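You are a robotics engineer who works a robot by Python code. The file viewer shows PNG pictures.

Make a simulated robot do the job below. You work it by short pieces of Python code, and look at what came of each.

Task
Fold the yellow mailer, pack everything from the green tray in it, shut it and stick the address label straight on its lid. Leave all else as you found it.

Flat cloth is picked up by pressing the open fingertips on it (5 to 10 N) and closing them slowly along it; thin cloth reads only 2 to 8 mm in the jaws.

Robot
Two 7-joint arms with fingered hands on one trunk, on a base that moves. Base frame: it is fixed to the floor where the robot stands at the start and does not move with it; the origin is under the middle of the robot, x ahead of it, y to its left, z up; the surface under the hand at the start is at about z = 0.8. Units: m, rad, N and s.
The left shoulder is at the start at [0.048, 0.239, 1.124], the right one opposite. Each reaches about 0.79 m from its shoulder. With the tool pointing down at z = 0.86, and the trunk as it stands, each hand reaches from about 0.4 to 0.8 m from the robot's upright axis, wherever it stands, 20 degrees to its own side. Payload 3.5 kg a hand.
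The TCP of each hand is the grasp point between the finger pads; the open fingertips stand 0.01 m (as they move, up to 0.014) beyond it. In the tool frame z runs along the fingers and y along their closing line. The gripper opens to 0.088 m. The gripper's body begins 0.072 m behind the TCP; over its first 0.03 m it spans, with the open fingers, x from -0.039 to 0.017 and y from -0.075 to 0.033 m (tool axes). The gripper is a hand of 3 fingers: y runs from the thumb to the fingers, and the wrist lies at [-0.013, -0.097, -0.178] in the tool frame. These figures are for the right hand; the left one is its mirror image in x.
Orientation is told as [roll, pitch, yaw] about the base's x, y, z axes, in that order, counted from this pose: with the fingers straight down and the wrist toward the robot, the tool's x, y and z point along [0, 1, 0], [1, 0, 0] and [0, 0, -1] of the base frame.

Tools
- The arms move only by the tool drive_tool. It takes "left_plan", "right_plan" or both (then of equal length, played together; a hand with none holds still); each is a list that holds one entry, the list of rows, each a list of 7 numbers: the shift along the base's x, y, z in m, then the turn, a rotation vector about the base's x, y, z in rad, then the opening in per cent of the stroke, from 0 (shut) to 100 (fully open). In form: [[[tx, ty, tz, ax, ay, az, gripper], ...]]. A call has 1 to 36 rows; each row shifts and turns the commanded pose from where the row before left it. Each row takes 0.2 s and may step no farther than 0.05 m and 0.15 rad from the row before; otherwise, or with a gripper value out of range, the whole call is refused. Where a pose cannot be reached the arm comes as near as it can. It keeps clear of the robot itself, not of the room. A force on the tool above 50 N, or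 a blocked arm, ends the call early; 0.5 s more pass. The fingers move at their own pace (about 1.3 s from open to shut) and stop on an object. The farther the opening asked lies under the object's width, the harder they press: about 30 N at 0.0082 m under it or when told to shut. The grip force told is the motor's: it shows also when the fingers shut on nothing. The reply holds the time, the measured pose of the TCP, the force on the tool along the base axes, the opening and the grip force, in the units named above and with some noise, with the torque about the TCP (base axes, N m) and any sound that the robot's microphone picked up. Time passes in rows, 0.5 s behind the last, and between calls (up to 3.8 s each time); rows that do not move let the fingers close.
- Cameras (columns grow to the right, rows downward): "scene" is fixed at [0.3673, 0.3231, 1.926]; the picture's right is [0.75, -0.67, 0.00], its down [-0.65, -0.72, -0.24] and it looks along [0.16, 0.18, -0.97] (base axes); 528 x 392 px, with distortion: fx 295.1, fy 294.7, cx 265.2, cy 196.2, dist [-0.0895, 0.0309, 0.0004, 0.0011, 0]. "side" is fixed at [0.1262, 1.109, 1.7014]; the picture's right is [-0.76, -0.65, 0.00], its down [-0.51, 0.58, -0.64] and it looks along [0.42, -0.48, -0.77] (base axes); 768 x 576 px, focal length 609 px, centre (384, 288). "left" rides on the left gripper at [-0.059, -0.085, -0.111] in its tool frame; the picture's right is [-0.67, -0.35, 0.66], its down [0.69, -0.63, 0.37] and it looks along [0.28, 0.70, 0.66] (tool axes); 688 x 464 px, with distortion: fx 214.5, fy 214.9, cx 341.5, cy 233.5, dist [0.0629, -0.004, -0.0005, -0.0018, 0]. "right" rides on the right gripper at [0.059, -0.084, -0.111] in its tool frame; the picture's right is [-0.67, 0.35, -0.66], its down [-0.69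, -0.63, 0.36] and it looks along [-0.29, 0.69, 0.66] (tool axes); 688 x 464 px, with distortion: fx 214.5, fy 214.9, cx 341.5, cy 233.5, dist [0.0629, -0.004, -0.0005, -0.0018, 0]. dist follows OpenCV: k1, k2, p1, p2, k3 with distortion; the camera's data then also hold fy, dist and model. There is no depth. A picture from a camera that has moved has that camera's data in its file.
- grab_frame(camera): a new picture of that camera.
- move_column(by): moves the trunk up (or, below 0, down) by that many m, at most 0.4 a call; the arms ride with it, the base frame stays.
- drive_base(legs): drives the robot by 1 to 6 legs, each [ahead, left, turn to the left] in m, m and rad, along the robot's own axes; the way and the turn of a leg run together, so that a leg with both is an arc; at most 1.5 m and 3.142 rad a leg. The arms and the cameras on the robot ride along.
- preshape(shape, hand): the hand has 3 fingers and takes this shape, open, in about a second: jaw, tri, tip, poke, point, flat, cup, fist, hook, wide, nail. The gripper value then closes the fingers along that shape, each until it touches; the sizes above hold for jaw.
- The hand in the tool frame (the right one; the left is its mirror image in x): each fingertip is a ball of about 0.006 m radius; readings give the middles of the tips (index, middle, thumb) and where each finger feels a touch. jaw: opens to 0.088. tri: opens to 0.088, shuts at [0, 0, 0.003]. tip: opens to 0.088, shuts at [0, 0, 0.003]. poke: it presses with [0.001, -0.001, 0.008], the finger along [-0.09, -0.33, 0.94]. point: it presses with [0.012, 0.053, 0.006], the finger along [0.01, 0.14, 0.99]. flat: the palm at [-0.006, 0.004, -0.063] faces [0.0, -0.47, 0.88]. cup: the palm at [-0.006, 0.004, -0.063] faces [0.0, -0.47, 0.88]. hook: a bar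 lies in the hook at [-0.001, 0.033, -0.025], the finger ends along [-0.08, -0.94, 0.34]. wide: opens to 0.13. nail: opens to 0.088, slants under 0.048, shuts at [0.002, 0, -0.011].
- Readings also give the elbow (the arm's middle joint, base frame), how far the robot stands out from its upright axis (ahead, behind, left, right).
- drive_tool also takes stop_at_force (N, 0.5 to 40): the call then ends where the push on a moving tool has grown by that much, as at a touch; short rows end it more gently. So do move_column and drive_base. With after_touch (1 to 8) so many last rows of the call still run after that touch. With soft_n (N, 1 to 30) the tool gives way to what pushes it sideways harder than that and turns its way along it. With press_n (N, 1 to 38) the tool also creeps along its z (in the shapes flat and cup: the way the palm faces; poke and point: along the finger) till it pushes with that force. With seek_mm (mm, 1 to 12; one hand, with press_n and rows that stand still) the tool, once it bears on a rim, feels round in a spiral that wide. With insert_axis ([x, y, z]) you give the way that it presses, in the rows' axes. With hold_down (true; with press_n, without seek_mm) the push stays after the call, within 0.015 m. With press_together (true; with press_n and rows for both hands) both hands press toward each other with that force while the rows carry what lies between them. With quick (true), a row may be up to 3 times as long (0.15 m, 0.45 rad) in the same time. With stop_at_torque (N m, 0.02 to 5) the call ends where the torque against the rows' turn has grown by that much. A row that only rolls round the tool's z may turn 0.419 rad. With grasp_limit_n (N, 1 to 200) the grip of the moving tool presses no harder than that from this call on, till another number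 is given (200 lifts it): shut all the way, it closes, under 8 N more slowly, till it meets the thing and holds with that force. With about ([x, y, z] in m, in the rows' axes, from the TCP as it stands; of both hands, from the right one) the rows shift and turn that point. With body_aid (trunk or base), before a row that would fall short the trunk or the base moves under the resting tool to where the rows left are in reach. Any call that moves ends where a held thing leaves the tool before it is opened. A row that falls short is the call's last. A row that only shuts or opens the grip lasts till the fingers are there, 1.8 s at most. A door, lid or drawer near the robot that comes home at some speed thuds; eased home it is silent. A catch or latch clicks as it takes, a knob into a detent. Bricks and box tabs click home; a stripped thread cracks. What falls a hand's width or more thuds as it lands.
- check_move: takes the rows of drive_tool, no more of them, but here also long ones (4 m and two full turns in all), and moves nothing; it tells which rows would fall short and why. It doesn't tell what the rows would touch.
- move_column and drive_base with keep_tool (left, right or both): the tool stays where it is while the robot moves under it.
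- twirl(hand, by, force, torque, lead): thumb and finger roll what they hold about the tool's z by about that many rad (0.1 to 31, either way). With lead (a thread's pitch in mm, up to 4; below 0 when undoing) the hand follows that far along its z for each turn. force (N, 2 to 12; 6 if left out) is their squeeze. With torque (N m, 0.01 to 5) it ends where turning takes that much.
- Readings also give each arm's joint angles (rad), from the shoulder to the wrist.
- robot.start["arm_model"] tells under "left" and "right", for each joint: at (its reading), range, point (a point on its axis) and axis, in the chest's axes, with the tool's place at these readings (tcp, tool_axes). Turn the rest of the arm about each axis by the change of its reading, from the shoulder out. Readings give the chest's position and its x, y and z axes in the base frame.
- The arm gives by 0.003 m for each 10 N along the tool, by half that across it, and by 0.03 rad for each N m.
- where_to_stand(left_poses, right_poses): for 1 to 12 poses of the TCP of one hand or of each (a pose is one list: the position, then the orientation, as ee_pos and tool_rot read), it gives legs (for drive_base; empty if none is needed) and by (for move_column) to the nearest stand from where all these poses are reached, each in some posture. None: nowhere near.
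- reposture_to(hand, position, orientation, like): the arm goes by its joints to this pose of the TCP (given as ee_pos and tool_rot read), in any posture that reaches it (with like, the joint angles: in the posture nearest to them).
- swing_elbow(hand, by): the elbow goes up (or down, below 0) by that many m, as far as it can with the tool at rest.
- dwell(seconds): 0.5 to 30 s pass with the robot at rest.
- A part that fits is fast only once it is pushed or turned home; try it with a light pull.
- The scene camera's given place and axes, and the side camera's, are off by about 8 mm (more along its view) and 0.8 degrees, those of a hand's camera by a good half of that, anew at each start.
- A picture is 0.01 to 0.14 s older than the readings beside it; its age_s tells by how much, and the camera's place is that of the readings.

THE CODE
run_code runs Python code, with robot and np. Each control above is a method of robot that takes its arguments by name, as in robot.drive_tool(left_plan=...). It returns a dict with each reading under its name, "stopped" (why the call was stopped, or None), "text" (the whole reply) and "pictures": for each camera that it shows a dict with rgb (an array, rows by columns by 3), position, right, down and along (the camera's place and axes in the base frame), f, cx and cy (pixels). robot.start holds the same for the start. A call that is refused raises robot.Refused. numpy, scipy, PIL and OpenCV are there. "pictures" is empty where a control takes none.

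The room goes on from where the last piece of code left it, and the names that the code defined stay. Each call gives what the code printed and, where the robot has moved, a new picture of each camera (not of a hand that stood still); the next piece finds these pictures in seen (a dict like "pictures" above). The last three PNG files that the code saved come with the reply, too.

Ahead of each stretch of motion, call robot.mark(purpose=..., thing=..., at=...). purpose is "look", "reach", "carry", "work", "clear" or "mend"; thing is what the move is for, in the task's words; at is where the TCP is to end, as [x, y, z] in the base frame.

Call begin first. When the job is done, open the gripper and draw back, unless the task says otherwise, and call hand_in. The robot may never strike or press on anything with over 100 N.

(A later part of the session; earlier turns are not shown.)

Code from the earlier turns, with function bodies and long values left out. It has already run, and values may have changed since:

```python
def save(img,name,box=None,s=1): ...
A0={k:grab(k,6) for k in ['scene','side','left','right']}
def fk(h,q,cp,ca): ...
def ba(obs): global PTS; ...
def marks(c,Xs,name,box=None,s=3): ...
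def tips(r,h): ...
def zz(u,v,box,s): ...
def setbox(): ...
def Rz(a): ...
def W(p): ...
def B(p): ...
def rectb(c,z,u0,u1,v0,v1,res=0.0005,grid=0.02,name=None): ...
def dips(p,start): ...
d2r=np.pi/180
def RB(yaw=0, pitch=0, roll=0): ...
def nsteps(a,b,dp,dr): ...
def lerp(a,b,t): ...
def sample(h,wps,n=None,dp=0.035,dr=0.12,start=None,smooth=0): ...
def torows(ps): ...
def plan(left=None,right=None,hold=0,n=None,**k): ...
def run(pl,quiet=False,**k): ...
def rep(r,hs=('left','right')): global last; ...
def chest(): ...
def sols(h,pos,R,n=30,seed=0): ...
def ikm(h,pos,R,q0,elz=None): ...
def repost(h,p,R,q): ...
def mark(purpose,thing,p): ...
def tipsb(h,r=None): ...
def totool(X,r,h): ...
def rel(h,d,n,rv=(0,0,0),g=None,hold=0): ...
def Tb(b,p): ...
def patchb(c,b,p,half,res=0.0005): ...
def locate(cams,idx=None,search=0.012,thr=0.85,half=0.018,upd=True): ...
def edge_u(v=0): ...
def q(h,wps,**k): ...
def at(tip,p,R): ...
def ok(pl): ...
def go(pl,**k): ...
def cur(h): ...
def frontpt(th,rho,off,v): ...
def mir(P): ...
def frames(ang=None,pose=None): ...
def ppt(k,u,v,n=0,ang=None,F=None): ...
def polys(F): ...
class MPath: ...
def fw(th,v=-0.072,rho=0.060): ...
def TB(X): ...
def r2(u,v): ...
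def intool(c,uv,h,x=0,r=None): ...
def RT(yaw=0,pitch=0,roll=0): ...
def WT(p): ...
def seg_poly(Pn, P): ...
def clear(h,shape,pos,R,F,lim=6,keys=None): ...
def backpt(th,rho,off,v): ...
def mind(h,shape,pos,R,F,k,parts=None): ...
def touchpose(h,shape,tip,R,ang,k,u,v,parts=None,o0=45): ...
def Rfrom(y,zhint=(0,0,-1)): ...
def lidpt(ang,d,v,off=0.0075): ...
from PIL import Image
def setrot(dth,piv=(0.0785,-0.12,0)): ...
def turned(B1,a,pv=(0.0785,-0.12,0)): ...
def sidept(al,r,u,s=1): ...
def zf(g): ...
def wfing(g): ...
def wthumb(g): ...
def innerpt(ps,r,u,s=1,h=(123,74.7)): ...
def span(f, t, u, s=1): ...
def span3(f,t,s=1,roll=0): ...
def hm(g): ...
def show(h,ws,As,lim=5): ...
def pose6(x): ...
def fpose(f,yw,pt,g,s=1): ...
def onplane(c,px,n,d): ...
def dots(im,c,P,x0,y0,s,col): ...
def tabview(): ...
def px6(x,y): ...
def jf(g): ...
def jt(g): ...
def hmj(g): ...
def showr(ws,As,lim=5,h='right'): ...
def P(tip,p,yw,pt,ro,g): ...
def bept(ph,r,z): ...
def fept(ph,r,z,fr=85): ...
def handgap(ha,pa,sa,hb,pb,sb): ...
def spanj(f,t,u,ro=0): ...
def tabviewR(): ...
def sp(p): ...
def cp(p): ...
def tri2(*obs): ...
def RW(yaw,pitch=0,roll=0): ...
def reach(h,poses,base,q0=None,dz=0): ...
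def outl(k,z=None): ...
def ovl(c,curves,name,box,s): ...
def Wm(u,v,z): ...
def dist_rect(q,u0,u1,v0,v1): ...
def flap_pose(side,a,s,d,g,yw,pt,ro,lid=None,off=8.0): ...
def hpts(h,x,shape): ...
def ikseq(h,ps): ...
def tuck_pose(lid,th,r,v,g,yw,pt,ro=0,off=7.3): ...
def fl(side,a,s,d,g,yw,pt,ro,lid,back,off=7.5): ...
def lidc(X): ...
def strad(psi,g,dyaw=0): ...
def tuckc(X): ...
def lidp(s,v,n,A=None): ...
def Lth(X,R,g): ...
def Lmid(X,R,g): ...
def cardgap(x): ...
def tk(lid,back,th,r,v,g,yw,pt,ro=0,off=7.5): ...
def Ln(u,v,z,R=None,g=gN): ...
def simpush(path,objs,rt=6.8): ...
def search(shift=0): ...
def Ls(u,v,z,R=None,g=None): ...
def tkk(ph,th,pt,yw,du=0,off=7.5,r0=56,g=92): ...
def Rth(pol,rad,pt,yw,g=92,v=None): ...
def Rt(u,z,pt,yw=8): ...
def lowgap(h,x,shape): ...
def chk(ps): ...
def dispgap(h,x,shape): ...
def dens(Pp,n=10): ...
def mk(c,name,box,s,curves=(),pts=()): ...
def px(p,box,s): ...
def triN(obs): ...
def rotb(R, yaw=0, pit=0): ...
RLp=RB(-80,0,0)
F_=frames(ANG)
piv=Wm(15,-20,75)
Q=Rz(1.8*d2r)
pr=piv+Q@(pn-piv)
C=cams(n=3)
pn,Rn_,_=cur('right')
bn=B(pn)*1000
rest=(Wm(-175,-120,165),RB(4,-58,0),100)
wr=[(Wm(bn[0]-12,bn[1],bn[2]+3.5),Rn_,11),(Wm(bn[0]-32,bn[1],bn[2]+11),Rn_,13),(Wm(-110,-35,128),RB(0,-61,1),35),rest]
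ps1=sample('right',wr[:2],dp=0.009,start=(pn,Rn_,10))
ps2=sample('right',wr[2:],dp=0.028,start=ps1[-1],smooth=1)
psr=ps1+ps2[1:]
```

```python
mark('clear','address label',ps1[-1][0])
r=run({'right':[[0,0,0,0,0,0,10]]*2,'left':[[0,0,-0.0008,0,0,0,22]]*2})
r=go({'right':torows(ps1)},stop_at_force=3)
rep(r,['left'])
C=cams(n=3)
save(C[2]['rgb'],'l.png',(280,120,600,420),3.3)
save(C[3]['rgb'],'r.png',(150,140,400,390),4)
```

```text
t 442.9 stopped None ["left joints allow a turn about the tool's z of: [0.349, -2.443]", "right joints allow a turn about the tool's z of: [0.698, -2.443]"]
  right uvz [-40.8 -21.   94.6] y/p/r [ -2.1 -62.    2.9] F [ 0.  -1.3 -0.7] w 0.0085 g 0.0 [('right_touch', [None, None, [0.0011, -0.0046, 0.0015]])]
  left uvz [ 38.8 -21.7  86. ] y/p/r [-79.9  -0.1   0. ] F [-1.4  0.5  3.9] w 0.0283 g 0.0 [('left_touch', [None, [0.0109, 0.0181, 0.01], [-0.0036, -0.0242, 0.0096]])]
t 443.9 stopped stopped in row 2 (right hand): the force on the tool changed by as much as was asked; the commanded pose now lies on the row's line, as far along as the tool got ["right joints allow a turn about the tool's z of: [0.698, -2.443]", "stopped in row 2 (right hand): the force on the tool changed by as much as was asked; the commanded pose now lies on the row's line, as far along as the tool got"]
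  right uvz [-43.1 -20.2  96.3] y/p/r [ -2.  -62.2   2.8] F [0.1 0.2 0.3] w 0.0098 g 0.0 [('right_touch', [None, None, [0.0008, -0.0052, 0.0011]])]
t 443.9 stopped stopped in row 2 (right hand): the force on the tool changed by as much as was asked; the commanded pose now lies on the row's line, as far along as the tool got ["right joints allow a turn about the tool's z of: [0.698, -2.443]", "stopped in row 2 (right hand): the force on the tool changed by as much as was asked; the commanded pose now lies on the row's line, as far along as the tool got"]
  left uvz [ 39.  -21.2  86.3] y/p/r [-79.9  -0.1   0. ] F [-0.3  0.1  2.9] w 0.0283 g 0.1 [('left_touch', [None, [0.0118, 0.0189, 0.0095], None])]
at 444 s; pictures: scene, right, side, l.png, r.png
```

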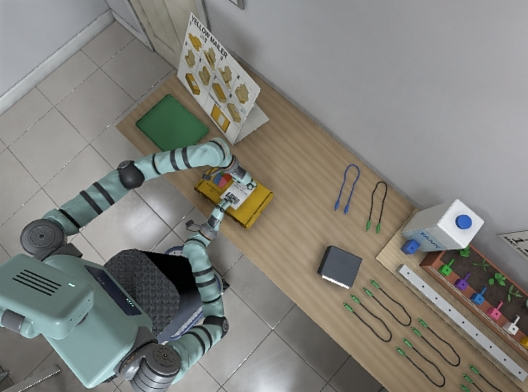

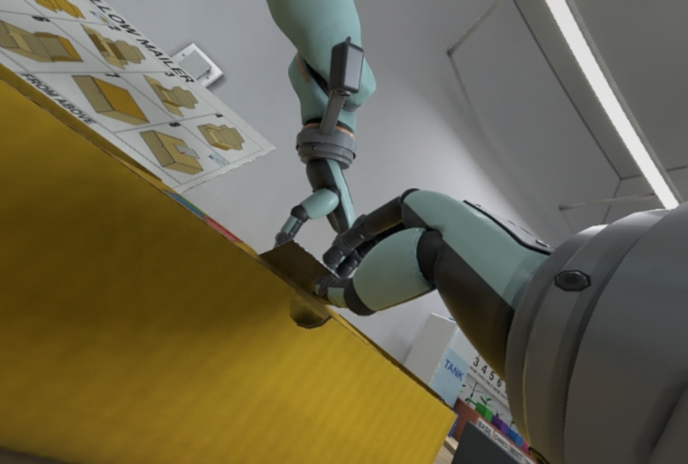

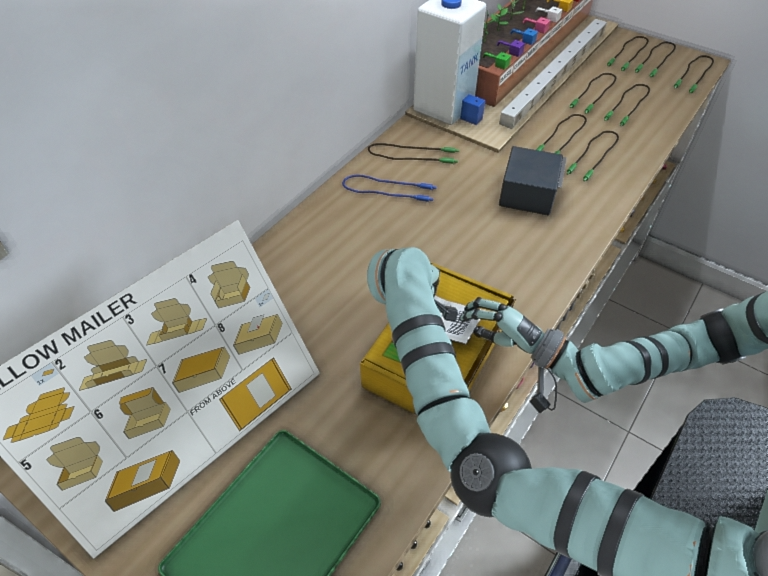

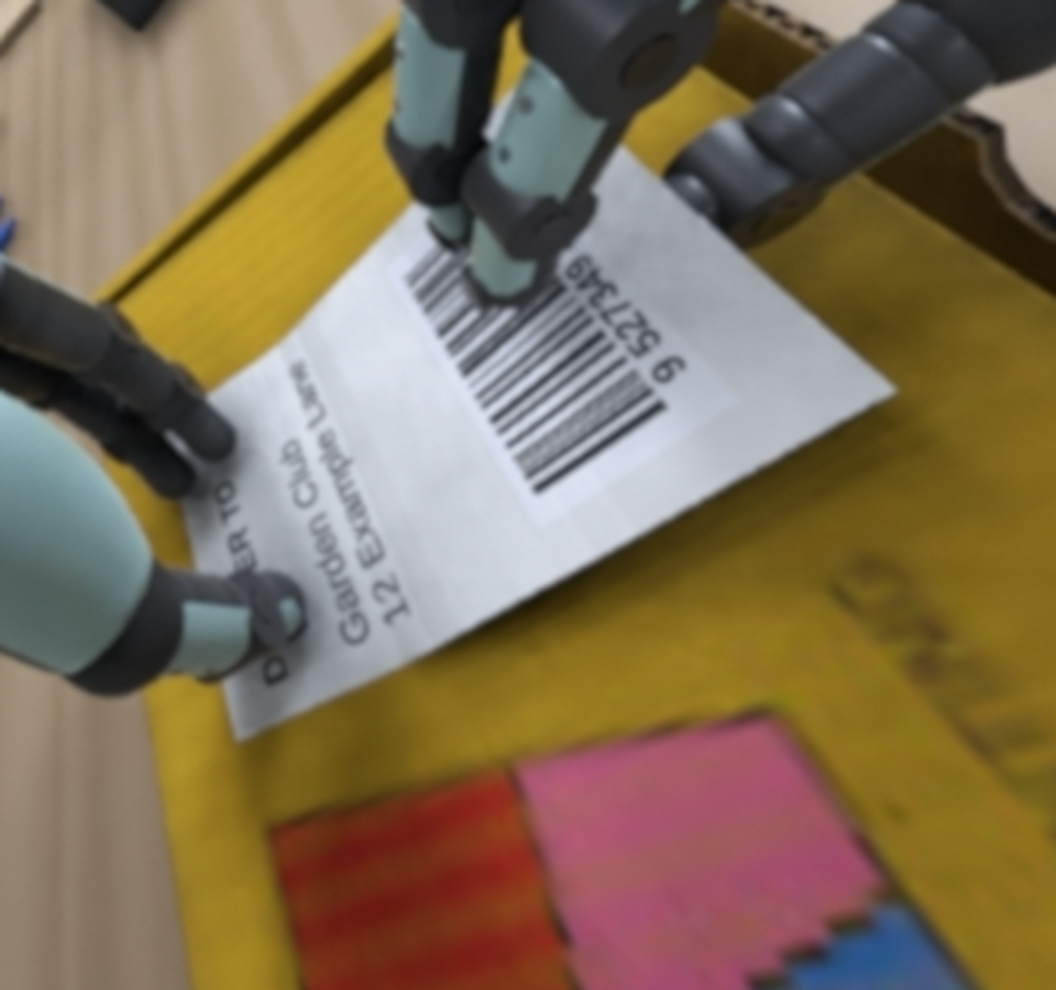

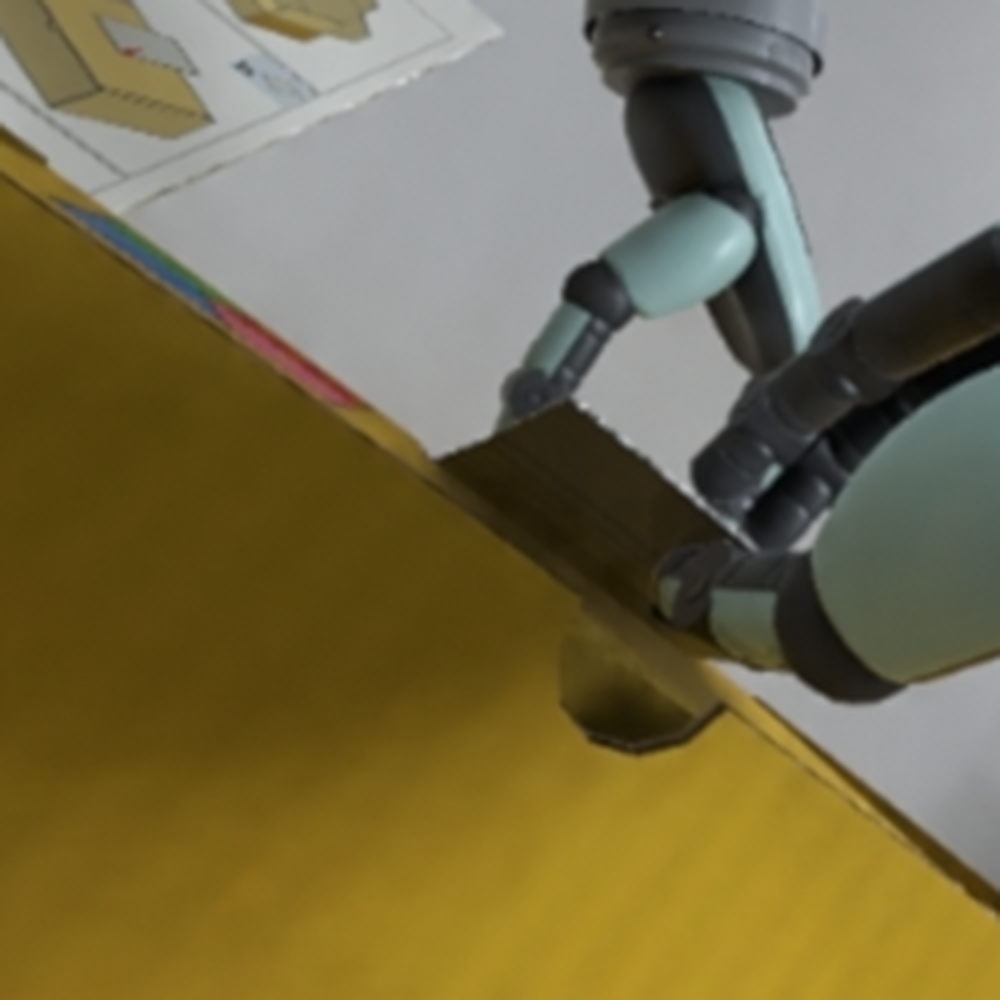

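```python
mark('work','address label',Wm(39,-21,84))
r=run({'left':[[0,0,0,0,0,0,22]]*3},press_n=11,hold_down=True)
pn,Rn_,_=cur('right'); bn=B(pn)*1000
ps1=sample('right',[(Wm(bn[0]-12,bn[1],bn[2]+1),Rn_,11),(Wm(bn[0]-30,bn[1],bn[2]+7),Rn_,12)],dp=0.005,start=(pn,Rn_,11))
print([clear('right',hmj(b[2]),b[0],b[1],F_,6) for b in ps1])
mark('clear','address label',ps1[-1][0])
r=go({'right':torows(ps1)},stop_at_force=8)
rep(r,['left'])
C=cams(n=3)
save(C[2]['rgb'],'l.png',(280,120,600,420),3.3)
save(C[3]['rgb'],'r.png',(150,140,400,390),4)
```

```text
t 444.9 stopped None ["left joints allow a turn about the tool's z of: [0.349, -2.443]"]
  left uvz [ 39.2 -21.7  85.9] y/p/r [-80.   -0.2   0.1] F [-0.1  0.3 10.7] w 0.0286 g 0.0 [('left_touch', [None, [0.0105, 0.0187, 0.0098], [-0.0028, -0.025, 0.0097]])]
[['th-front 5+', 'th-lid 5-'], ['th-front 5+', 'th-lid 5-'], ['th-front 5+', 'th-lid 6-'], ['th-front 6+'], [], [], [], []]
t 446.8 stopped None ["right joints allow a turn about the tool's z of: [0.698, -2.443]"]
  right uvz [-72.3 -22.3 101.4] y/p/r [ -2.1 -62.    2.9] F [ 0.2 -0.5 -0.1] w 0.0104 g 0.0 
t 446.8 stopped None ["right joints allow a turn about the tool's z of: [0.698, -2.443]"]
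  left uvz [ 39.5 -22.5  83.6] y/p/r [-80.   -0.3   0. ] F [-1.1 -1.6 10.1] w 0.026 g 1.4 [('left_touch', [[-0.0077, 0.0169, 0.0093], [0.0119, 0.0174, 0.0094], None])]
at 447 s; pictures: scene, right, side, l.png, r.png
```

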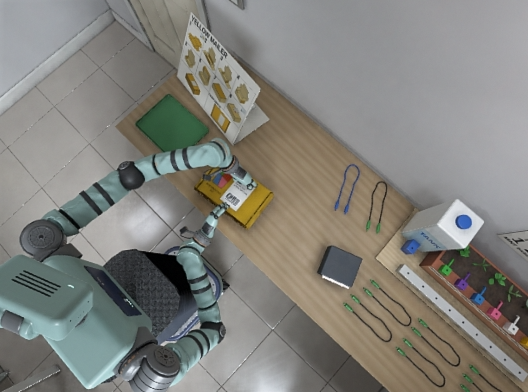

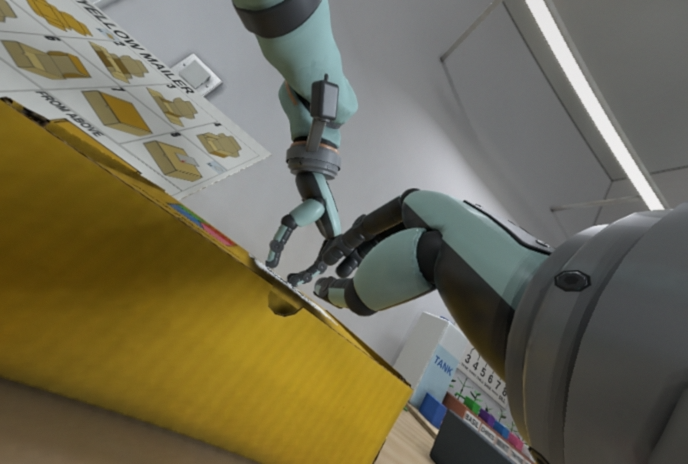

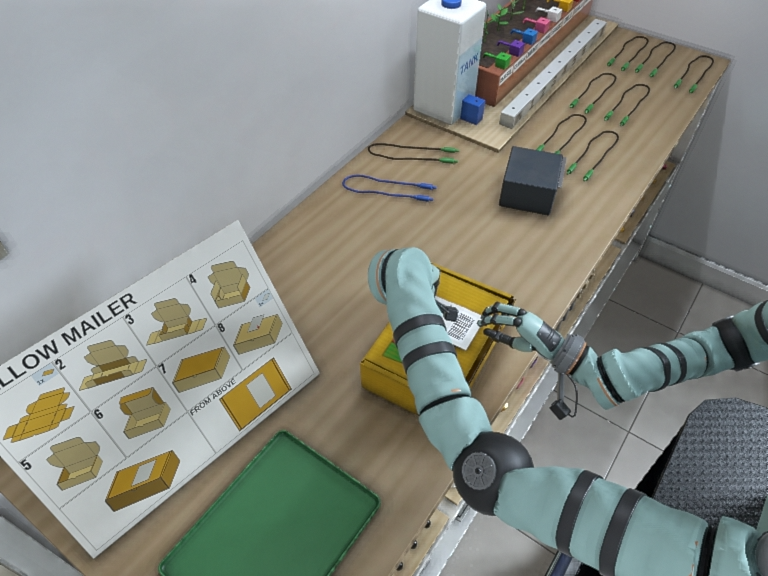

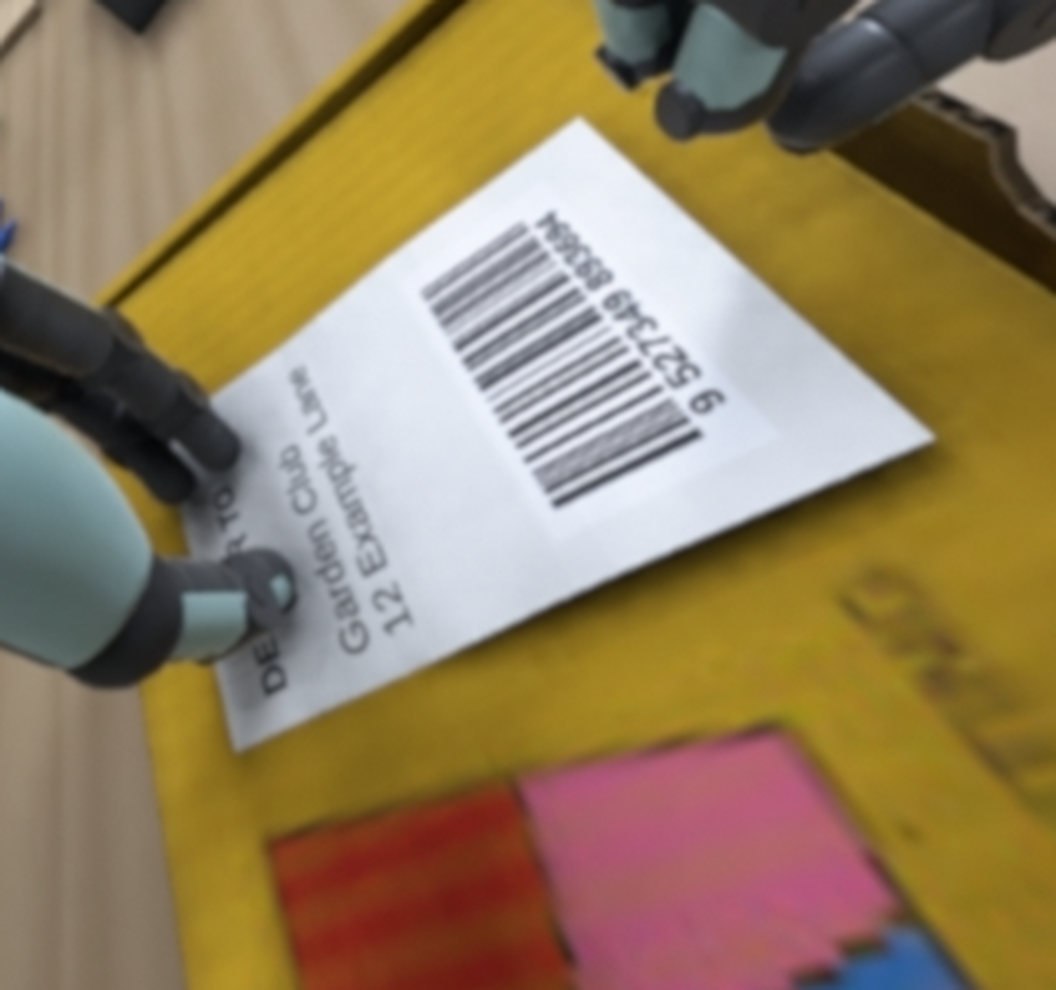

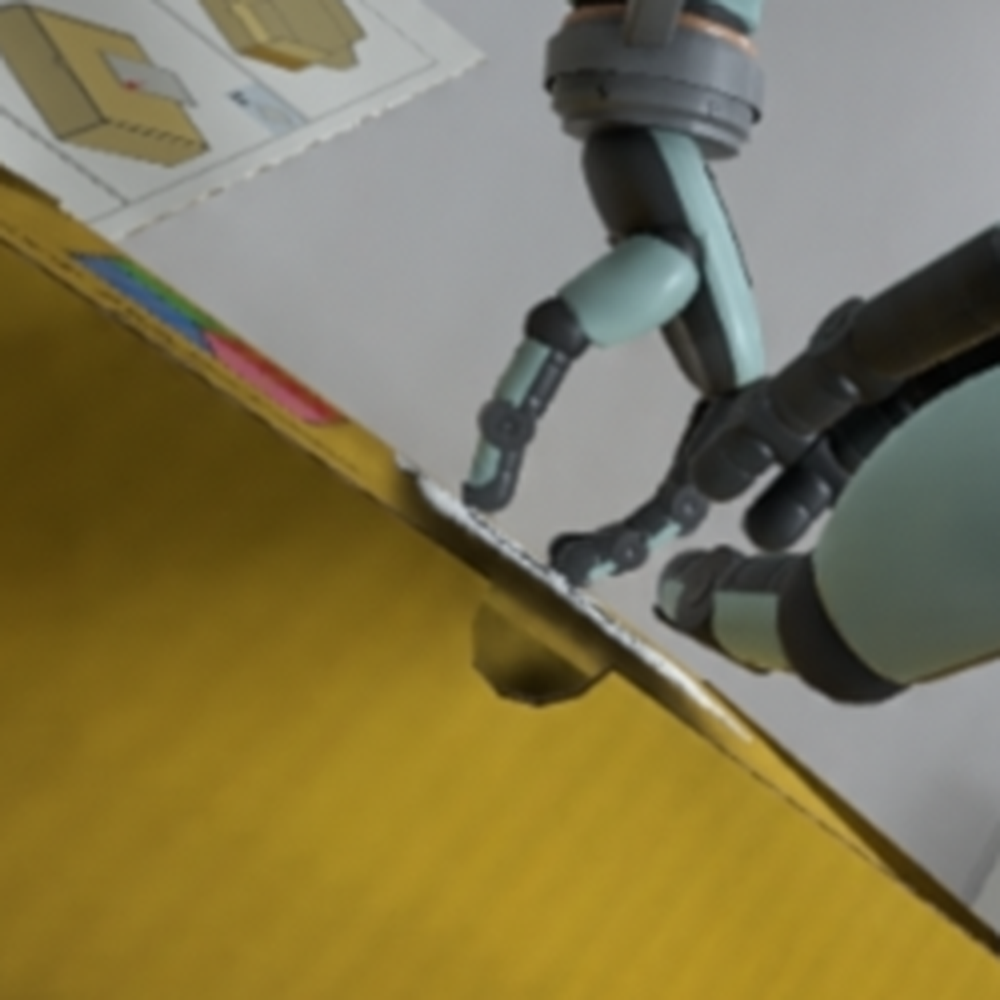

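```python
pn,Rn_,_=cur('right')
rest=(Wm(-125,-175,185),RB(0,-55,0),100)
wr=[(Wm(-100,-35,125),RB(-1,-61,2),30),rest]
wl3=[(Wm(39,-22,92),RLp,22),(Wm(28,-22,95),RLp,22),(Wm(4,-22,95),RLp,22),(Wm(1,-22,92),RLp,22)]
psr=sample('right',wr,dp=0.03,smooth=1); n=len(psr)-1
psl=sample('left',wl3,n=n)
for a,b in zip(psl,psr): print((B(a[0])*1000).round(),(B(b[0])*1000).round(),round(b[2]),clear('right',hmj(b[2]),b[0],b[1],F_,8),handgap('left',a,hm(a[2]),'right',b,hmj(b[2])))
pl={'left':torows(psl),'right':torows(psr)}
assert ok(pl)
mark('work','address label',Wm(1,-22,83))
r=run(pl)
r=go(plan(left=[(Wm(1,-22,74),RLp,22)],dp=0.002),stop_at_force=8)
C=cams(n=3)
save(C[2]['rgb'],'l.png',(240,120,560,420),3.3)
```

```text
[ 40. -22.  81.] [-72. -22. 101.] 12 [] (76, 'cam-idx1')
[ 39. -22.  88.] [-90. -34. 117.] 25 [] (88, 'cam-idx1')
[ 36. -22.  93.] [-101.  -52.  131.] 37 [] (100, 'cam-idx2')
[ 29. -22.  95.] [-107.  -75.  142.] 50 [] (99, 'palm-idx2')
[ 22. -22.  95.] [-112. -100.  153.] 63 [] (102, 'palm-idx2')
[ 14. -22.  95.] [-116. -125.  164.] 75 [] (111, 'palm-idx2')
[  7. -22.  95.] [-121. -150.  174.] 88 [] (126, 'palm-idx2')
[  1. -22.  92.] [-125. -175.  185.] 100 [] (146, 'palm-idx2')
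t 449.5 stopped None ["left joints allow a turn about the tool's z of: [0.698, -2.618]", "right joints allow a turn about the tool's z of: [1.047, -1.047]"]
  left uvz [ -0.7 -21.6  89.7] y/p/r [-80.1   0.1  -0.2] F [-0.6  0.  -1.1] w 0.0276 g 0.0 
  right uvz [-125.2 -173.3  186.6] y/p/r [  0.2 -55.    0.2] F [-0.5 -0.8 -0.3] w 0.0823 g 0.0 
t 451.4 stopped stopped in row 7 (left hand): the force on the tool changed by as much as was asked; the commanded pose now lies on the row's line, as far along as the tool got ["left joints allow a turn about the tool's z of: [0.698, -2.618]", "stopped in row 7 (left hand): the force on the tool changed by as much as was asked; the commanded pose now lies on the row's line, as far along as the tool got"]
  left uvz [  1.5 -19.9  84.3] y/p/r [-80.1   0.1  -0.1] F [0.7 0.3 2.8] w 0.0276 g 0.0 [('left_touch', [None, [0.0119, 0.0187, 0.0103], None])]
at 451 s; pictures: scene, right, left, side, l.png
```

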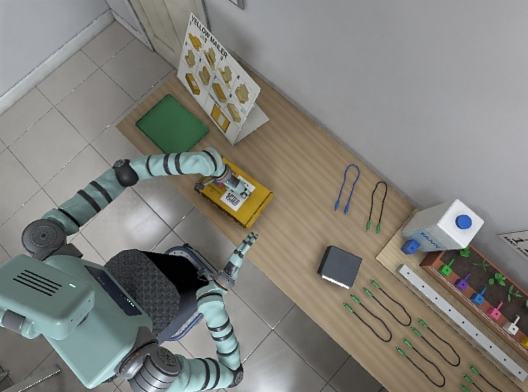

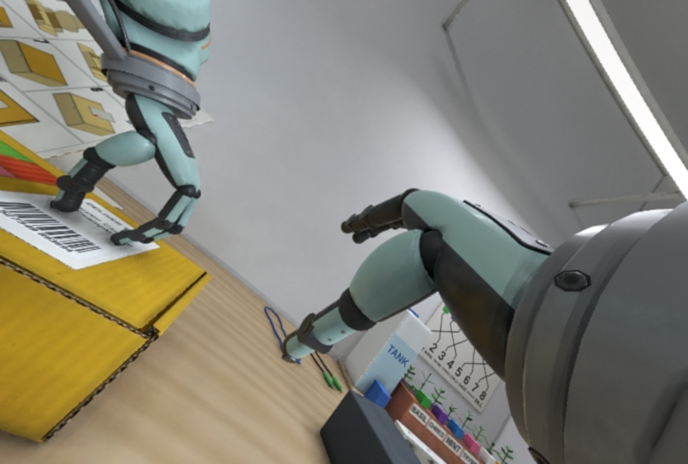

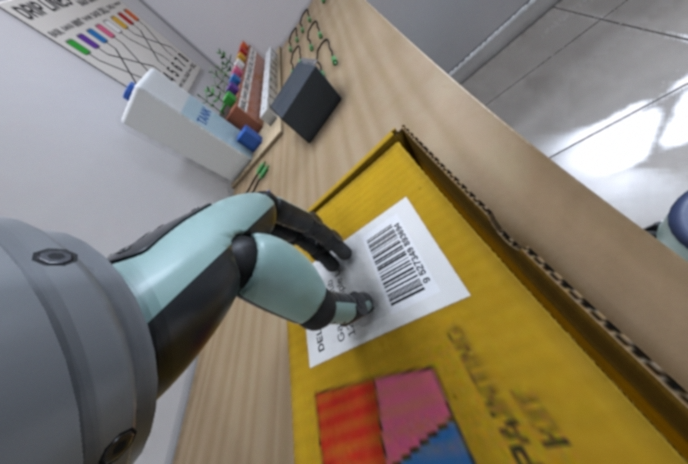

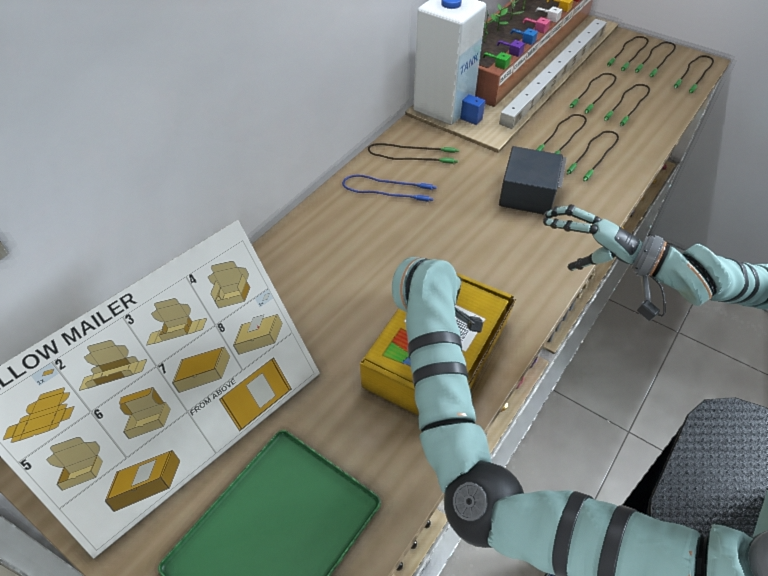

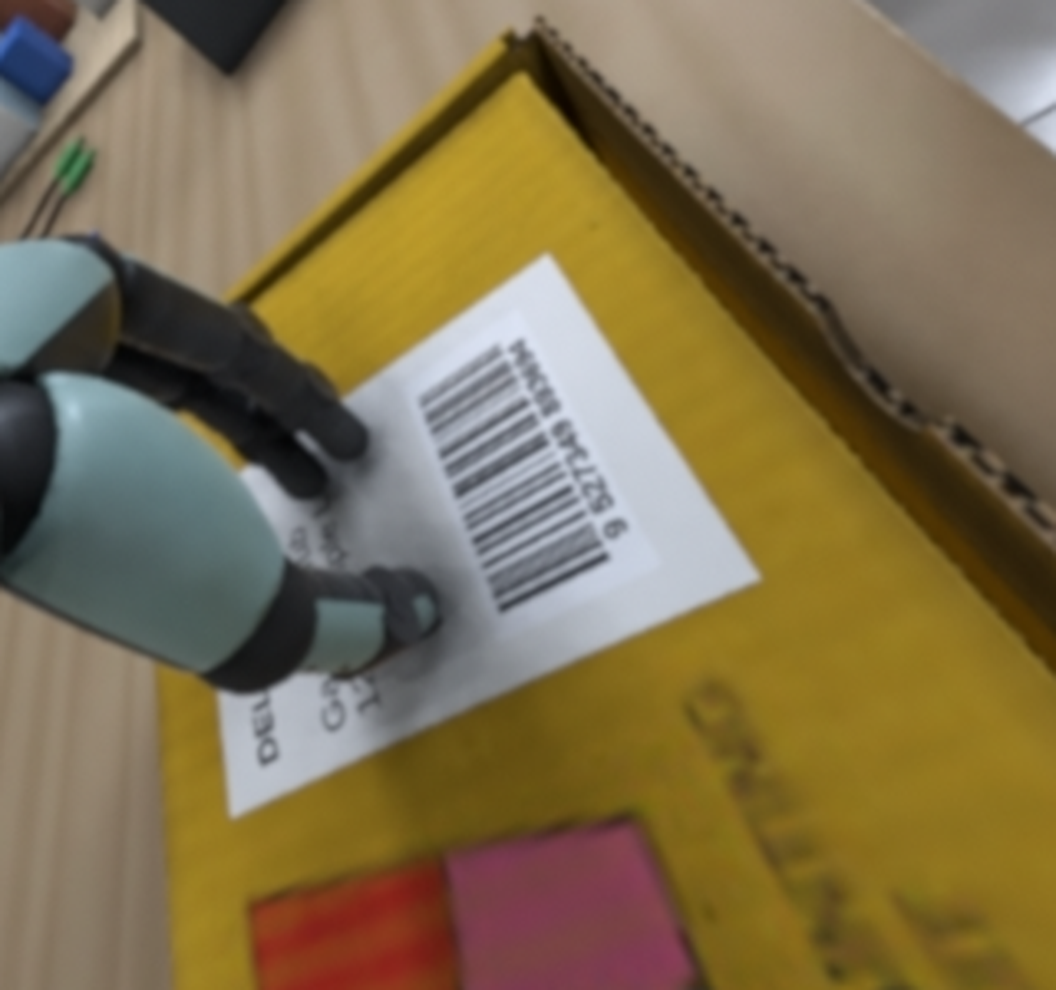

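```python
mark('work','address label',Wm(1,-21,83))
r=run({'left':[[0,0,0,0,0,0,22]]*3},press_n=10)
mark('work','address label',Wm(-38,-22,82))
r=go(plan(left=[(Wm(1,-21,92),RLp,22),(Wm(-12,-21,95),RLp,22),(Wm(-32,-22,93),RLp,22),(Wm(-38,-22,88),RLp,22)],dp=0.012))
r=go(plan(left=[(Wm(-38,-22,76),RLp,22)],dp=0.002),stop_at_force=4)
r=run({'left':[[0,0,0,0,0,0,22]]*4},press_n=10)
C=cams(n=3)
save(C[2]['rgb'],'l.png',(200,120,520,420),3.3)
```

```text
t 452.4 stopped None ["left joints allow a turn about the tool's z of: [0.698, -2.618]"]
  left uvz [  1.3 -19.8  83.9] y/p/r [-79.9  -0.2   0.1] F [ 0.7  0.5 10.8] w 0.0284 g 0.0 [('left_touch', [[-0.0077, 0.021, 0.01], [0.0108, 0.0193, 0.0097], [-0.0027, -0.0243, 0.0098]])]
t 453.8 stopped None ["left joints allow a turn about the tool's z of: [1.222, -1.92]"]
  left uvz [-38.9 -24.1  86.9] y/p/r [-80.    0.    0.1] F [ 0.3 -0.4 -0.6] w 0.0283 g 0.1 
t 455.2 stopped stopped in row 4 (left hand): the force on the tool changed by as much as was asked; the commanded pose now lies on the row's line, as far along as the tool got ["left joints allow a turn about the tool's z of: [1.222, -1.92]", "stopped in row 4 (left hand): the force on the tool changed by as much as was asked; the commanded pose now lies on the row's line, as far along as the tool got"]
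  left uvz [-38.7 -23.8  82.8] y/p/r [-80.    0.   -0.1] F [1.  0.3 1.1] w 0.0284 g 0.0 [('left_touch', [None, [0.0138, 0.0188, 0.0106], None])]
t 456.4 stopped None ["left joints allow a turn about the tool's z of: [1.222, -2.094]"]
  left uvz [-39.3 -23.4  82.6] y/p/r [-80.   -0.1   0.1] F [ 0.4  0.5 10.4] w 0.0292 g 0.0 [('left_touch', [[-0.0083, 0.0208, 0.0102], [0.0119, 0.0182, 0.0088], [-0.0021, -0.0249, 0.0096]])]
at 456 s; pictures: scene, left, side, l.png
```

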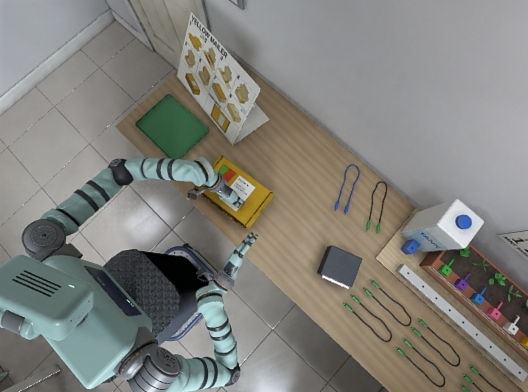

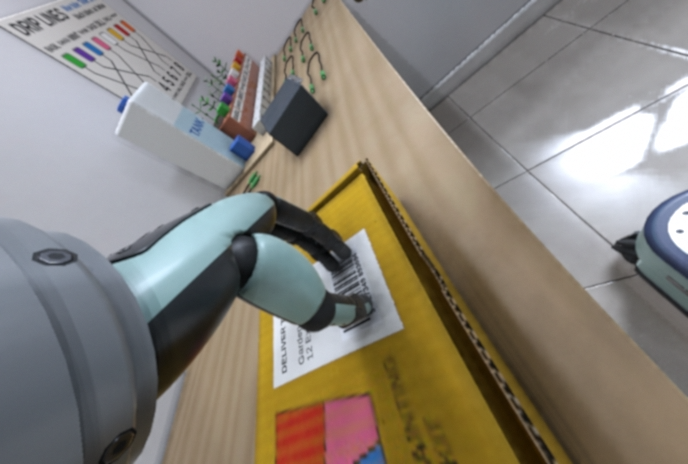

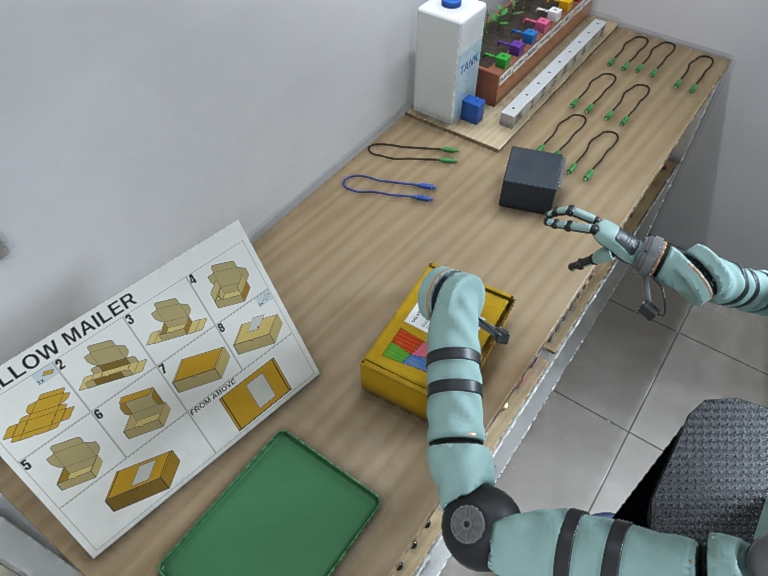

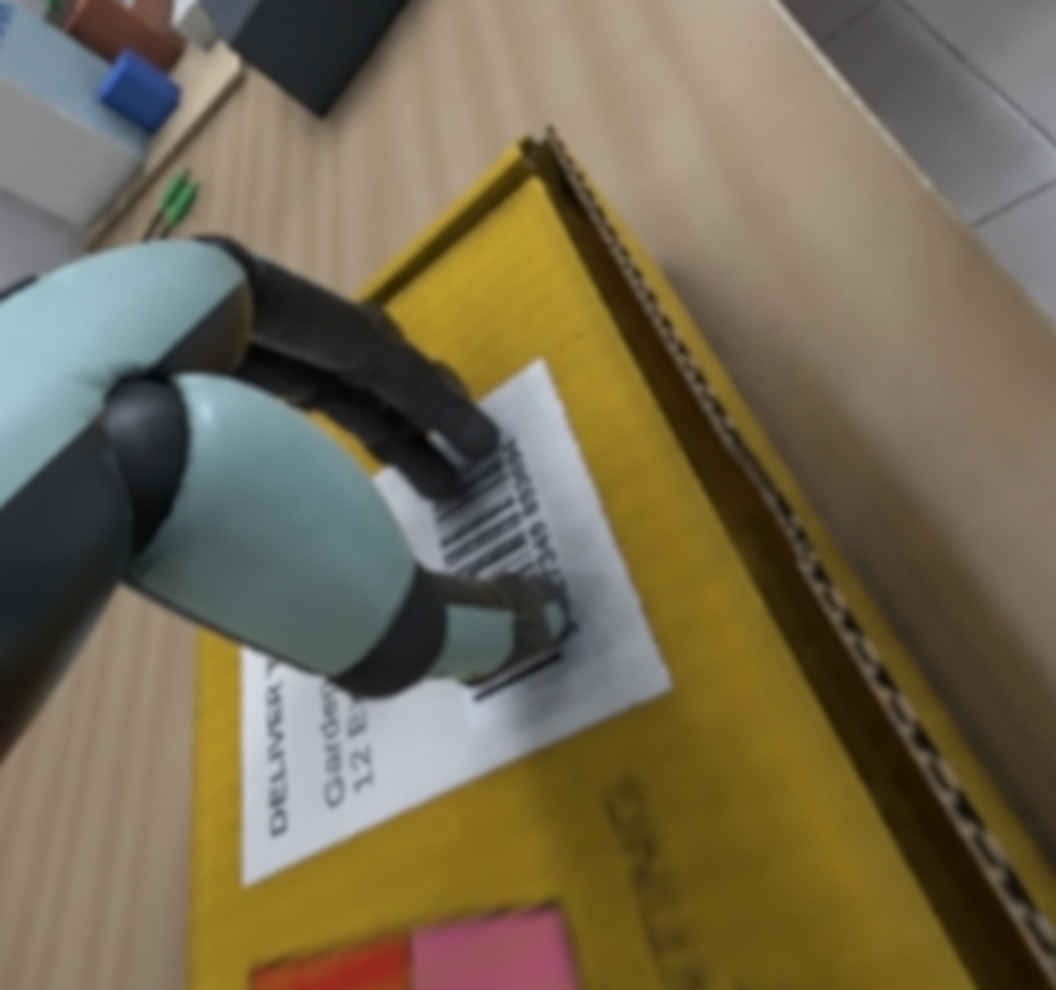

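```python
opts=[(Wm(-150,190,185),RB(-35,0,0),75),(Wm(-130,200,185),RB(-35,0,0),75),(Wm(-100,220,185),RB(-40,0,0),75)]
for o in opts:
    psl=sample('left',[(Wm(-39,-23,100),RLp,24),(Wm(-55,15,140),RB(-70),45),o],dp=0.03,smooth=1)
    pl={'left':torows(psl)}
    good=ok(pl); print(good,min(cardgap(a) for a in psl),[clear('left',hm(a[2]),a[0],a[1],F_,8) for a in psl[1:]], (B(psl[1][0])*1000).round())
    if good: break
if good:
    mark('clear','address label',o[0]); r=run(pl)
    C=cams(n=4)
    rectb(C[0],0.075,-0.11,0.11,-0.15,0.15,0.0003,0.02,'l0.png')
    rectb(C[1],0.075,-0.11,0.11,-0.15,0.15,0.0003,0.02,'l1.png')
    rectb(C[2],0.075,-0.11,0.11,-0.15,0.15,0.0003,0.02,'l2.png')
```

```text
True 243 [[], [], [], [], [], [], [], [], [], []] [-43. -15. 104.]
t 459.0 stopped None ["left joints allow a turn about the tool's z of: [1.745, -1.047]"]
  left uvz [-147.7  190.8  183.6] y/p/r [-35.    0.2   0.1] F [ 0.1  0.3 -0.1] w 0.0961 g 0.1
at 459 s; pictures: scene, left, side, l0.png, l1.png, l2.png
```

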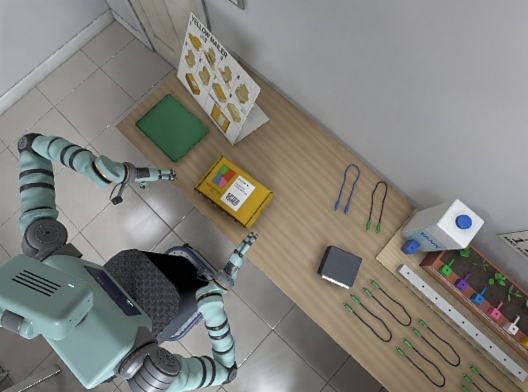

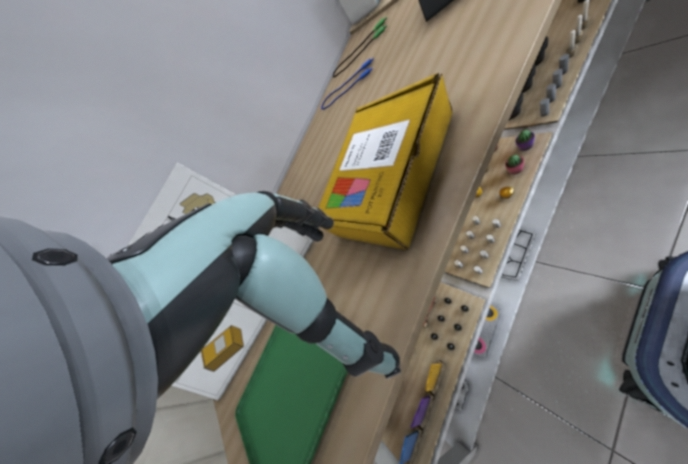

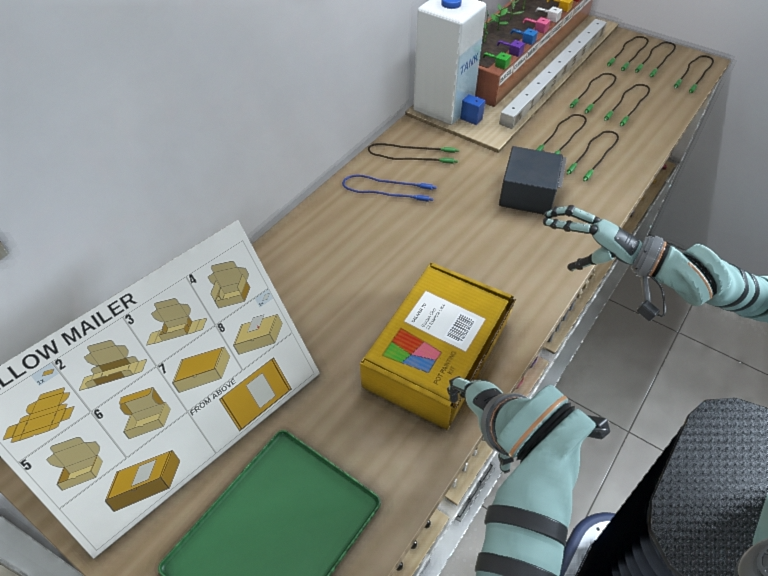

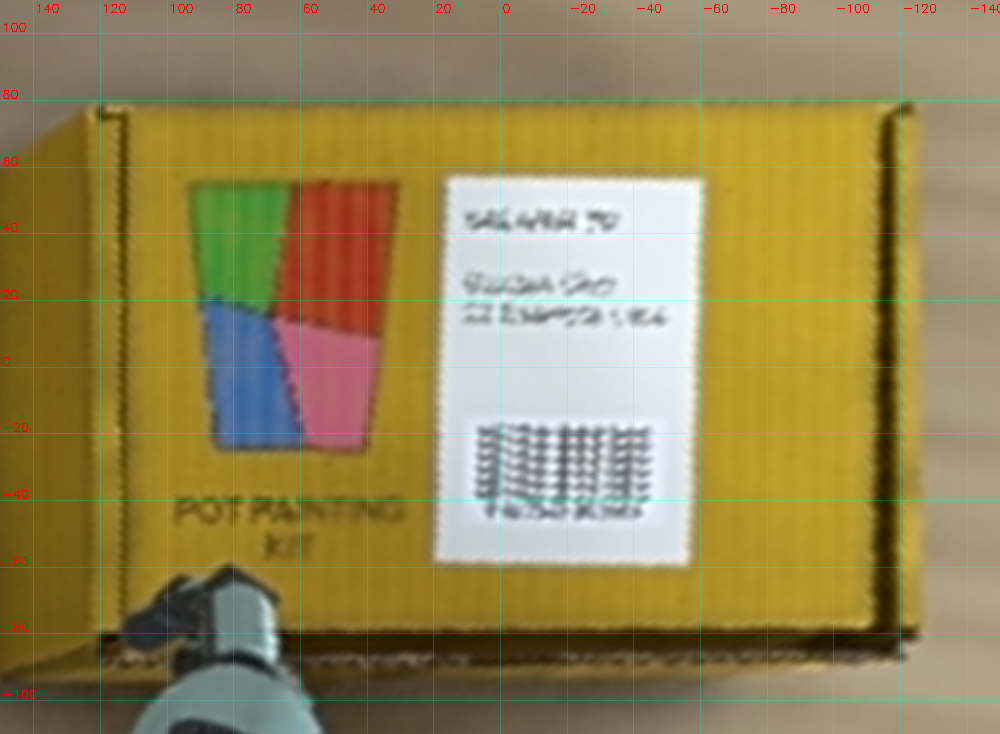

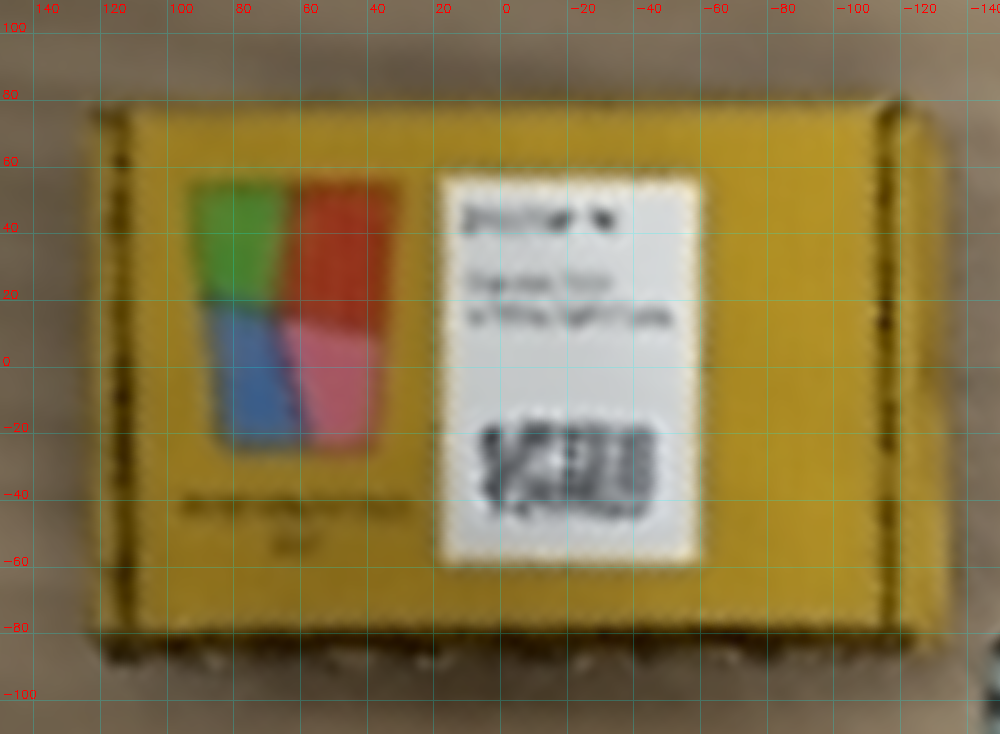

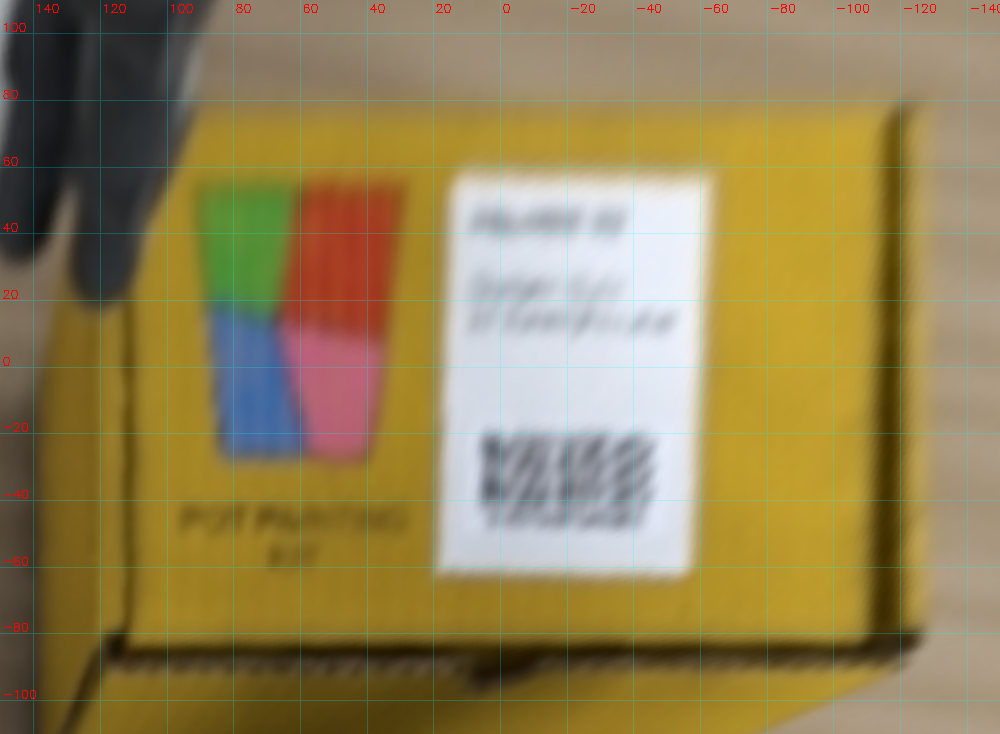

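```python
C=cams(n=4)
a=np.asarray(A0['side']['rgb']).astype(float); b=np.asarray(C[0]['rgb']).astype(float)
Image.fromarray(np.hstack([a,b]).astype(np.uint8)).save('cmp_side.png')
a2=np.asarray(A0['scene']['rgb']).astype(float); b2=np.asarray(C[1]['rgb']).astype(float)
Image.fromarray((0.5*a2+0.5*b2).astype(np.uint8)).resize((1320,980),Image.BICUBIC).save('cmp_scene.png')
save(C[3]['rgb'],'r.png',(0,120,260,460),3)
print(last['left_gripper_width'],last['right_gripper_width'])
```

```text
0.0961 0.0823
at 459 s; pictures: cmp_side.png, cmp_scene.png, r.png
```

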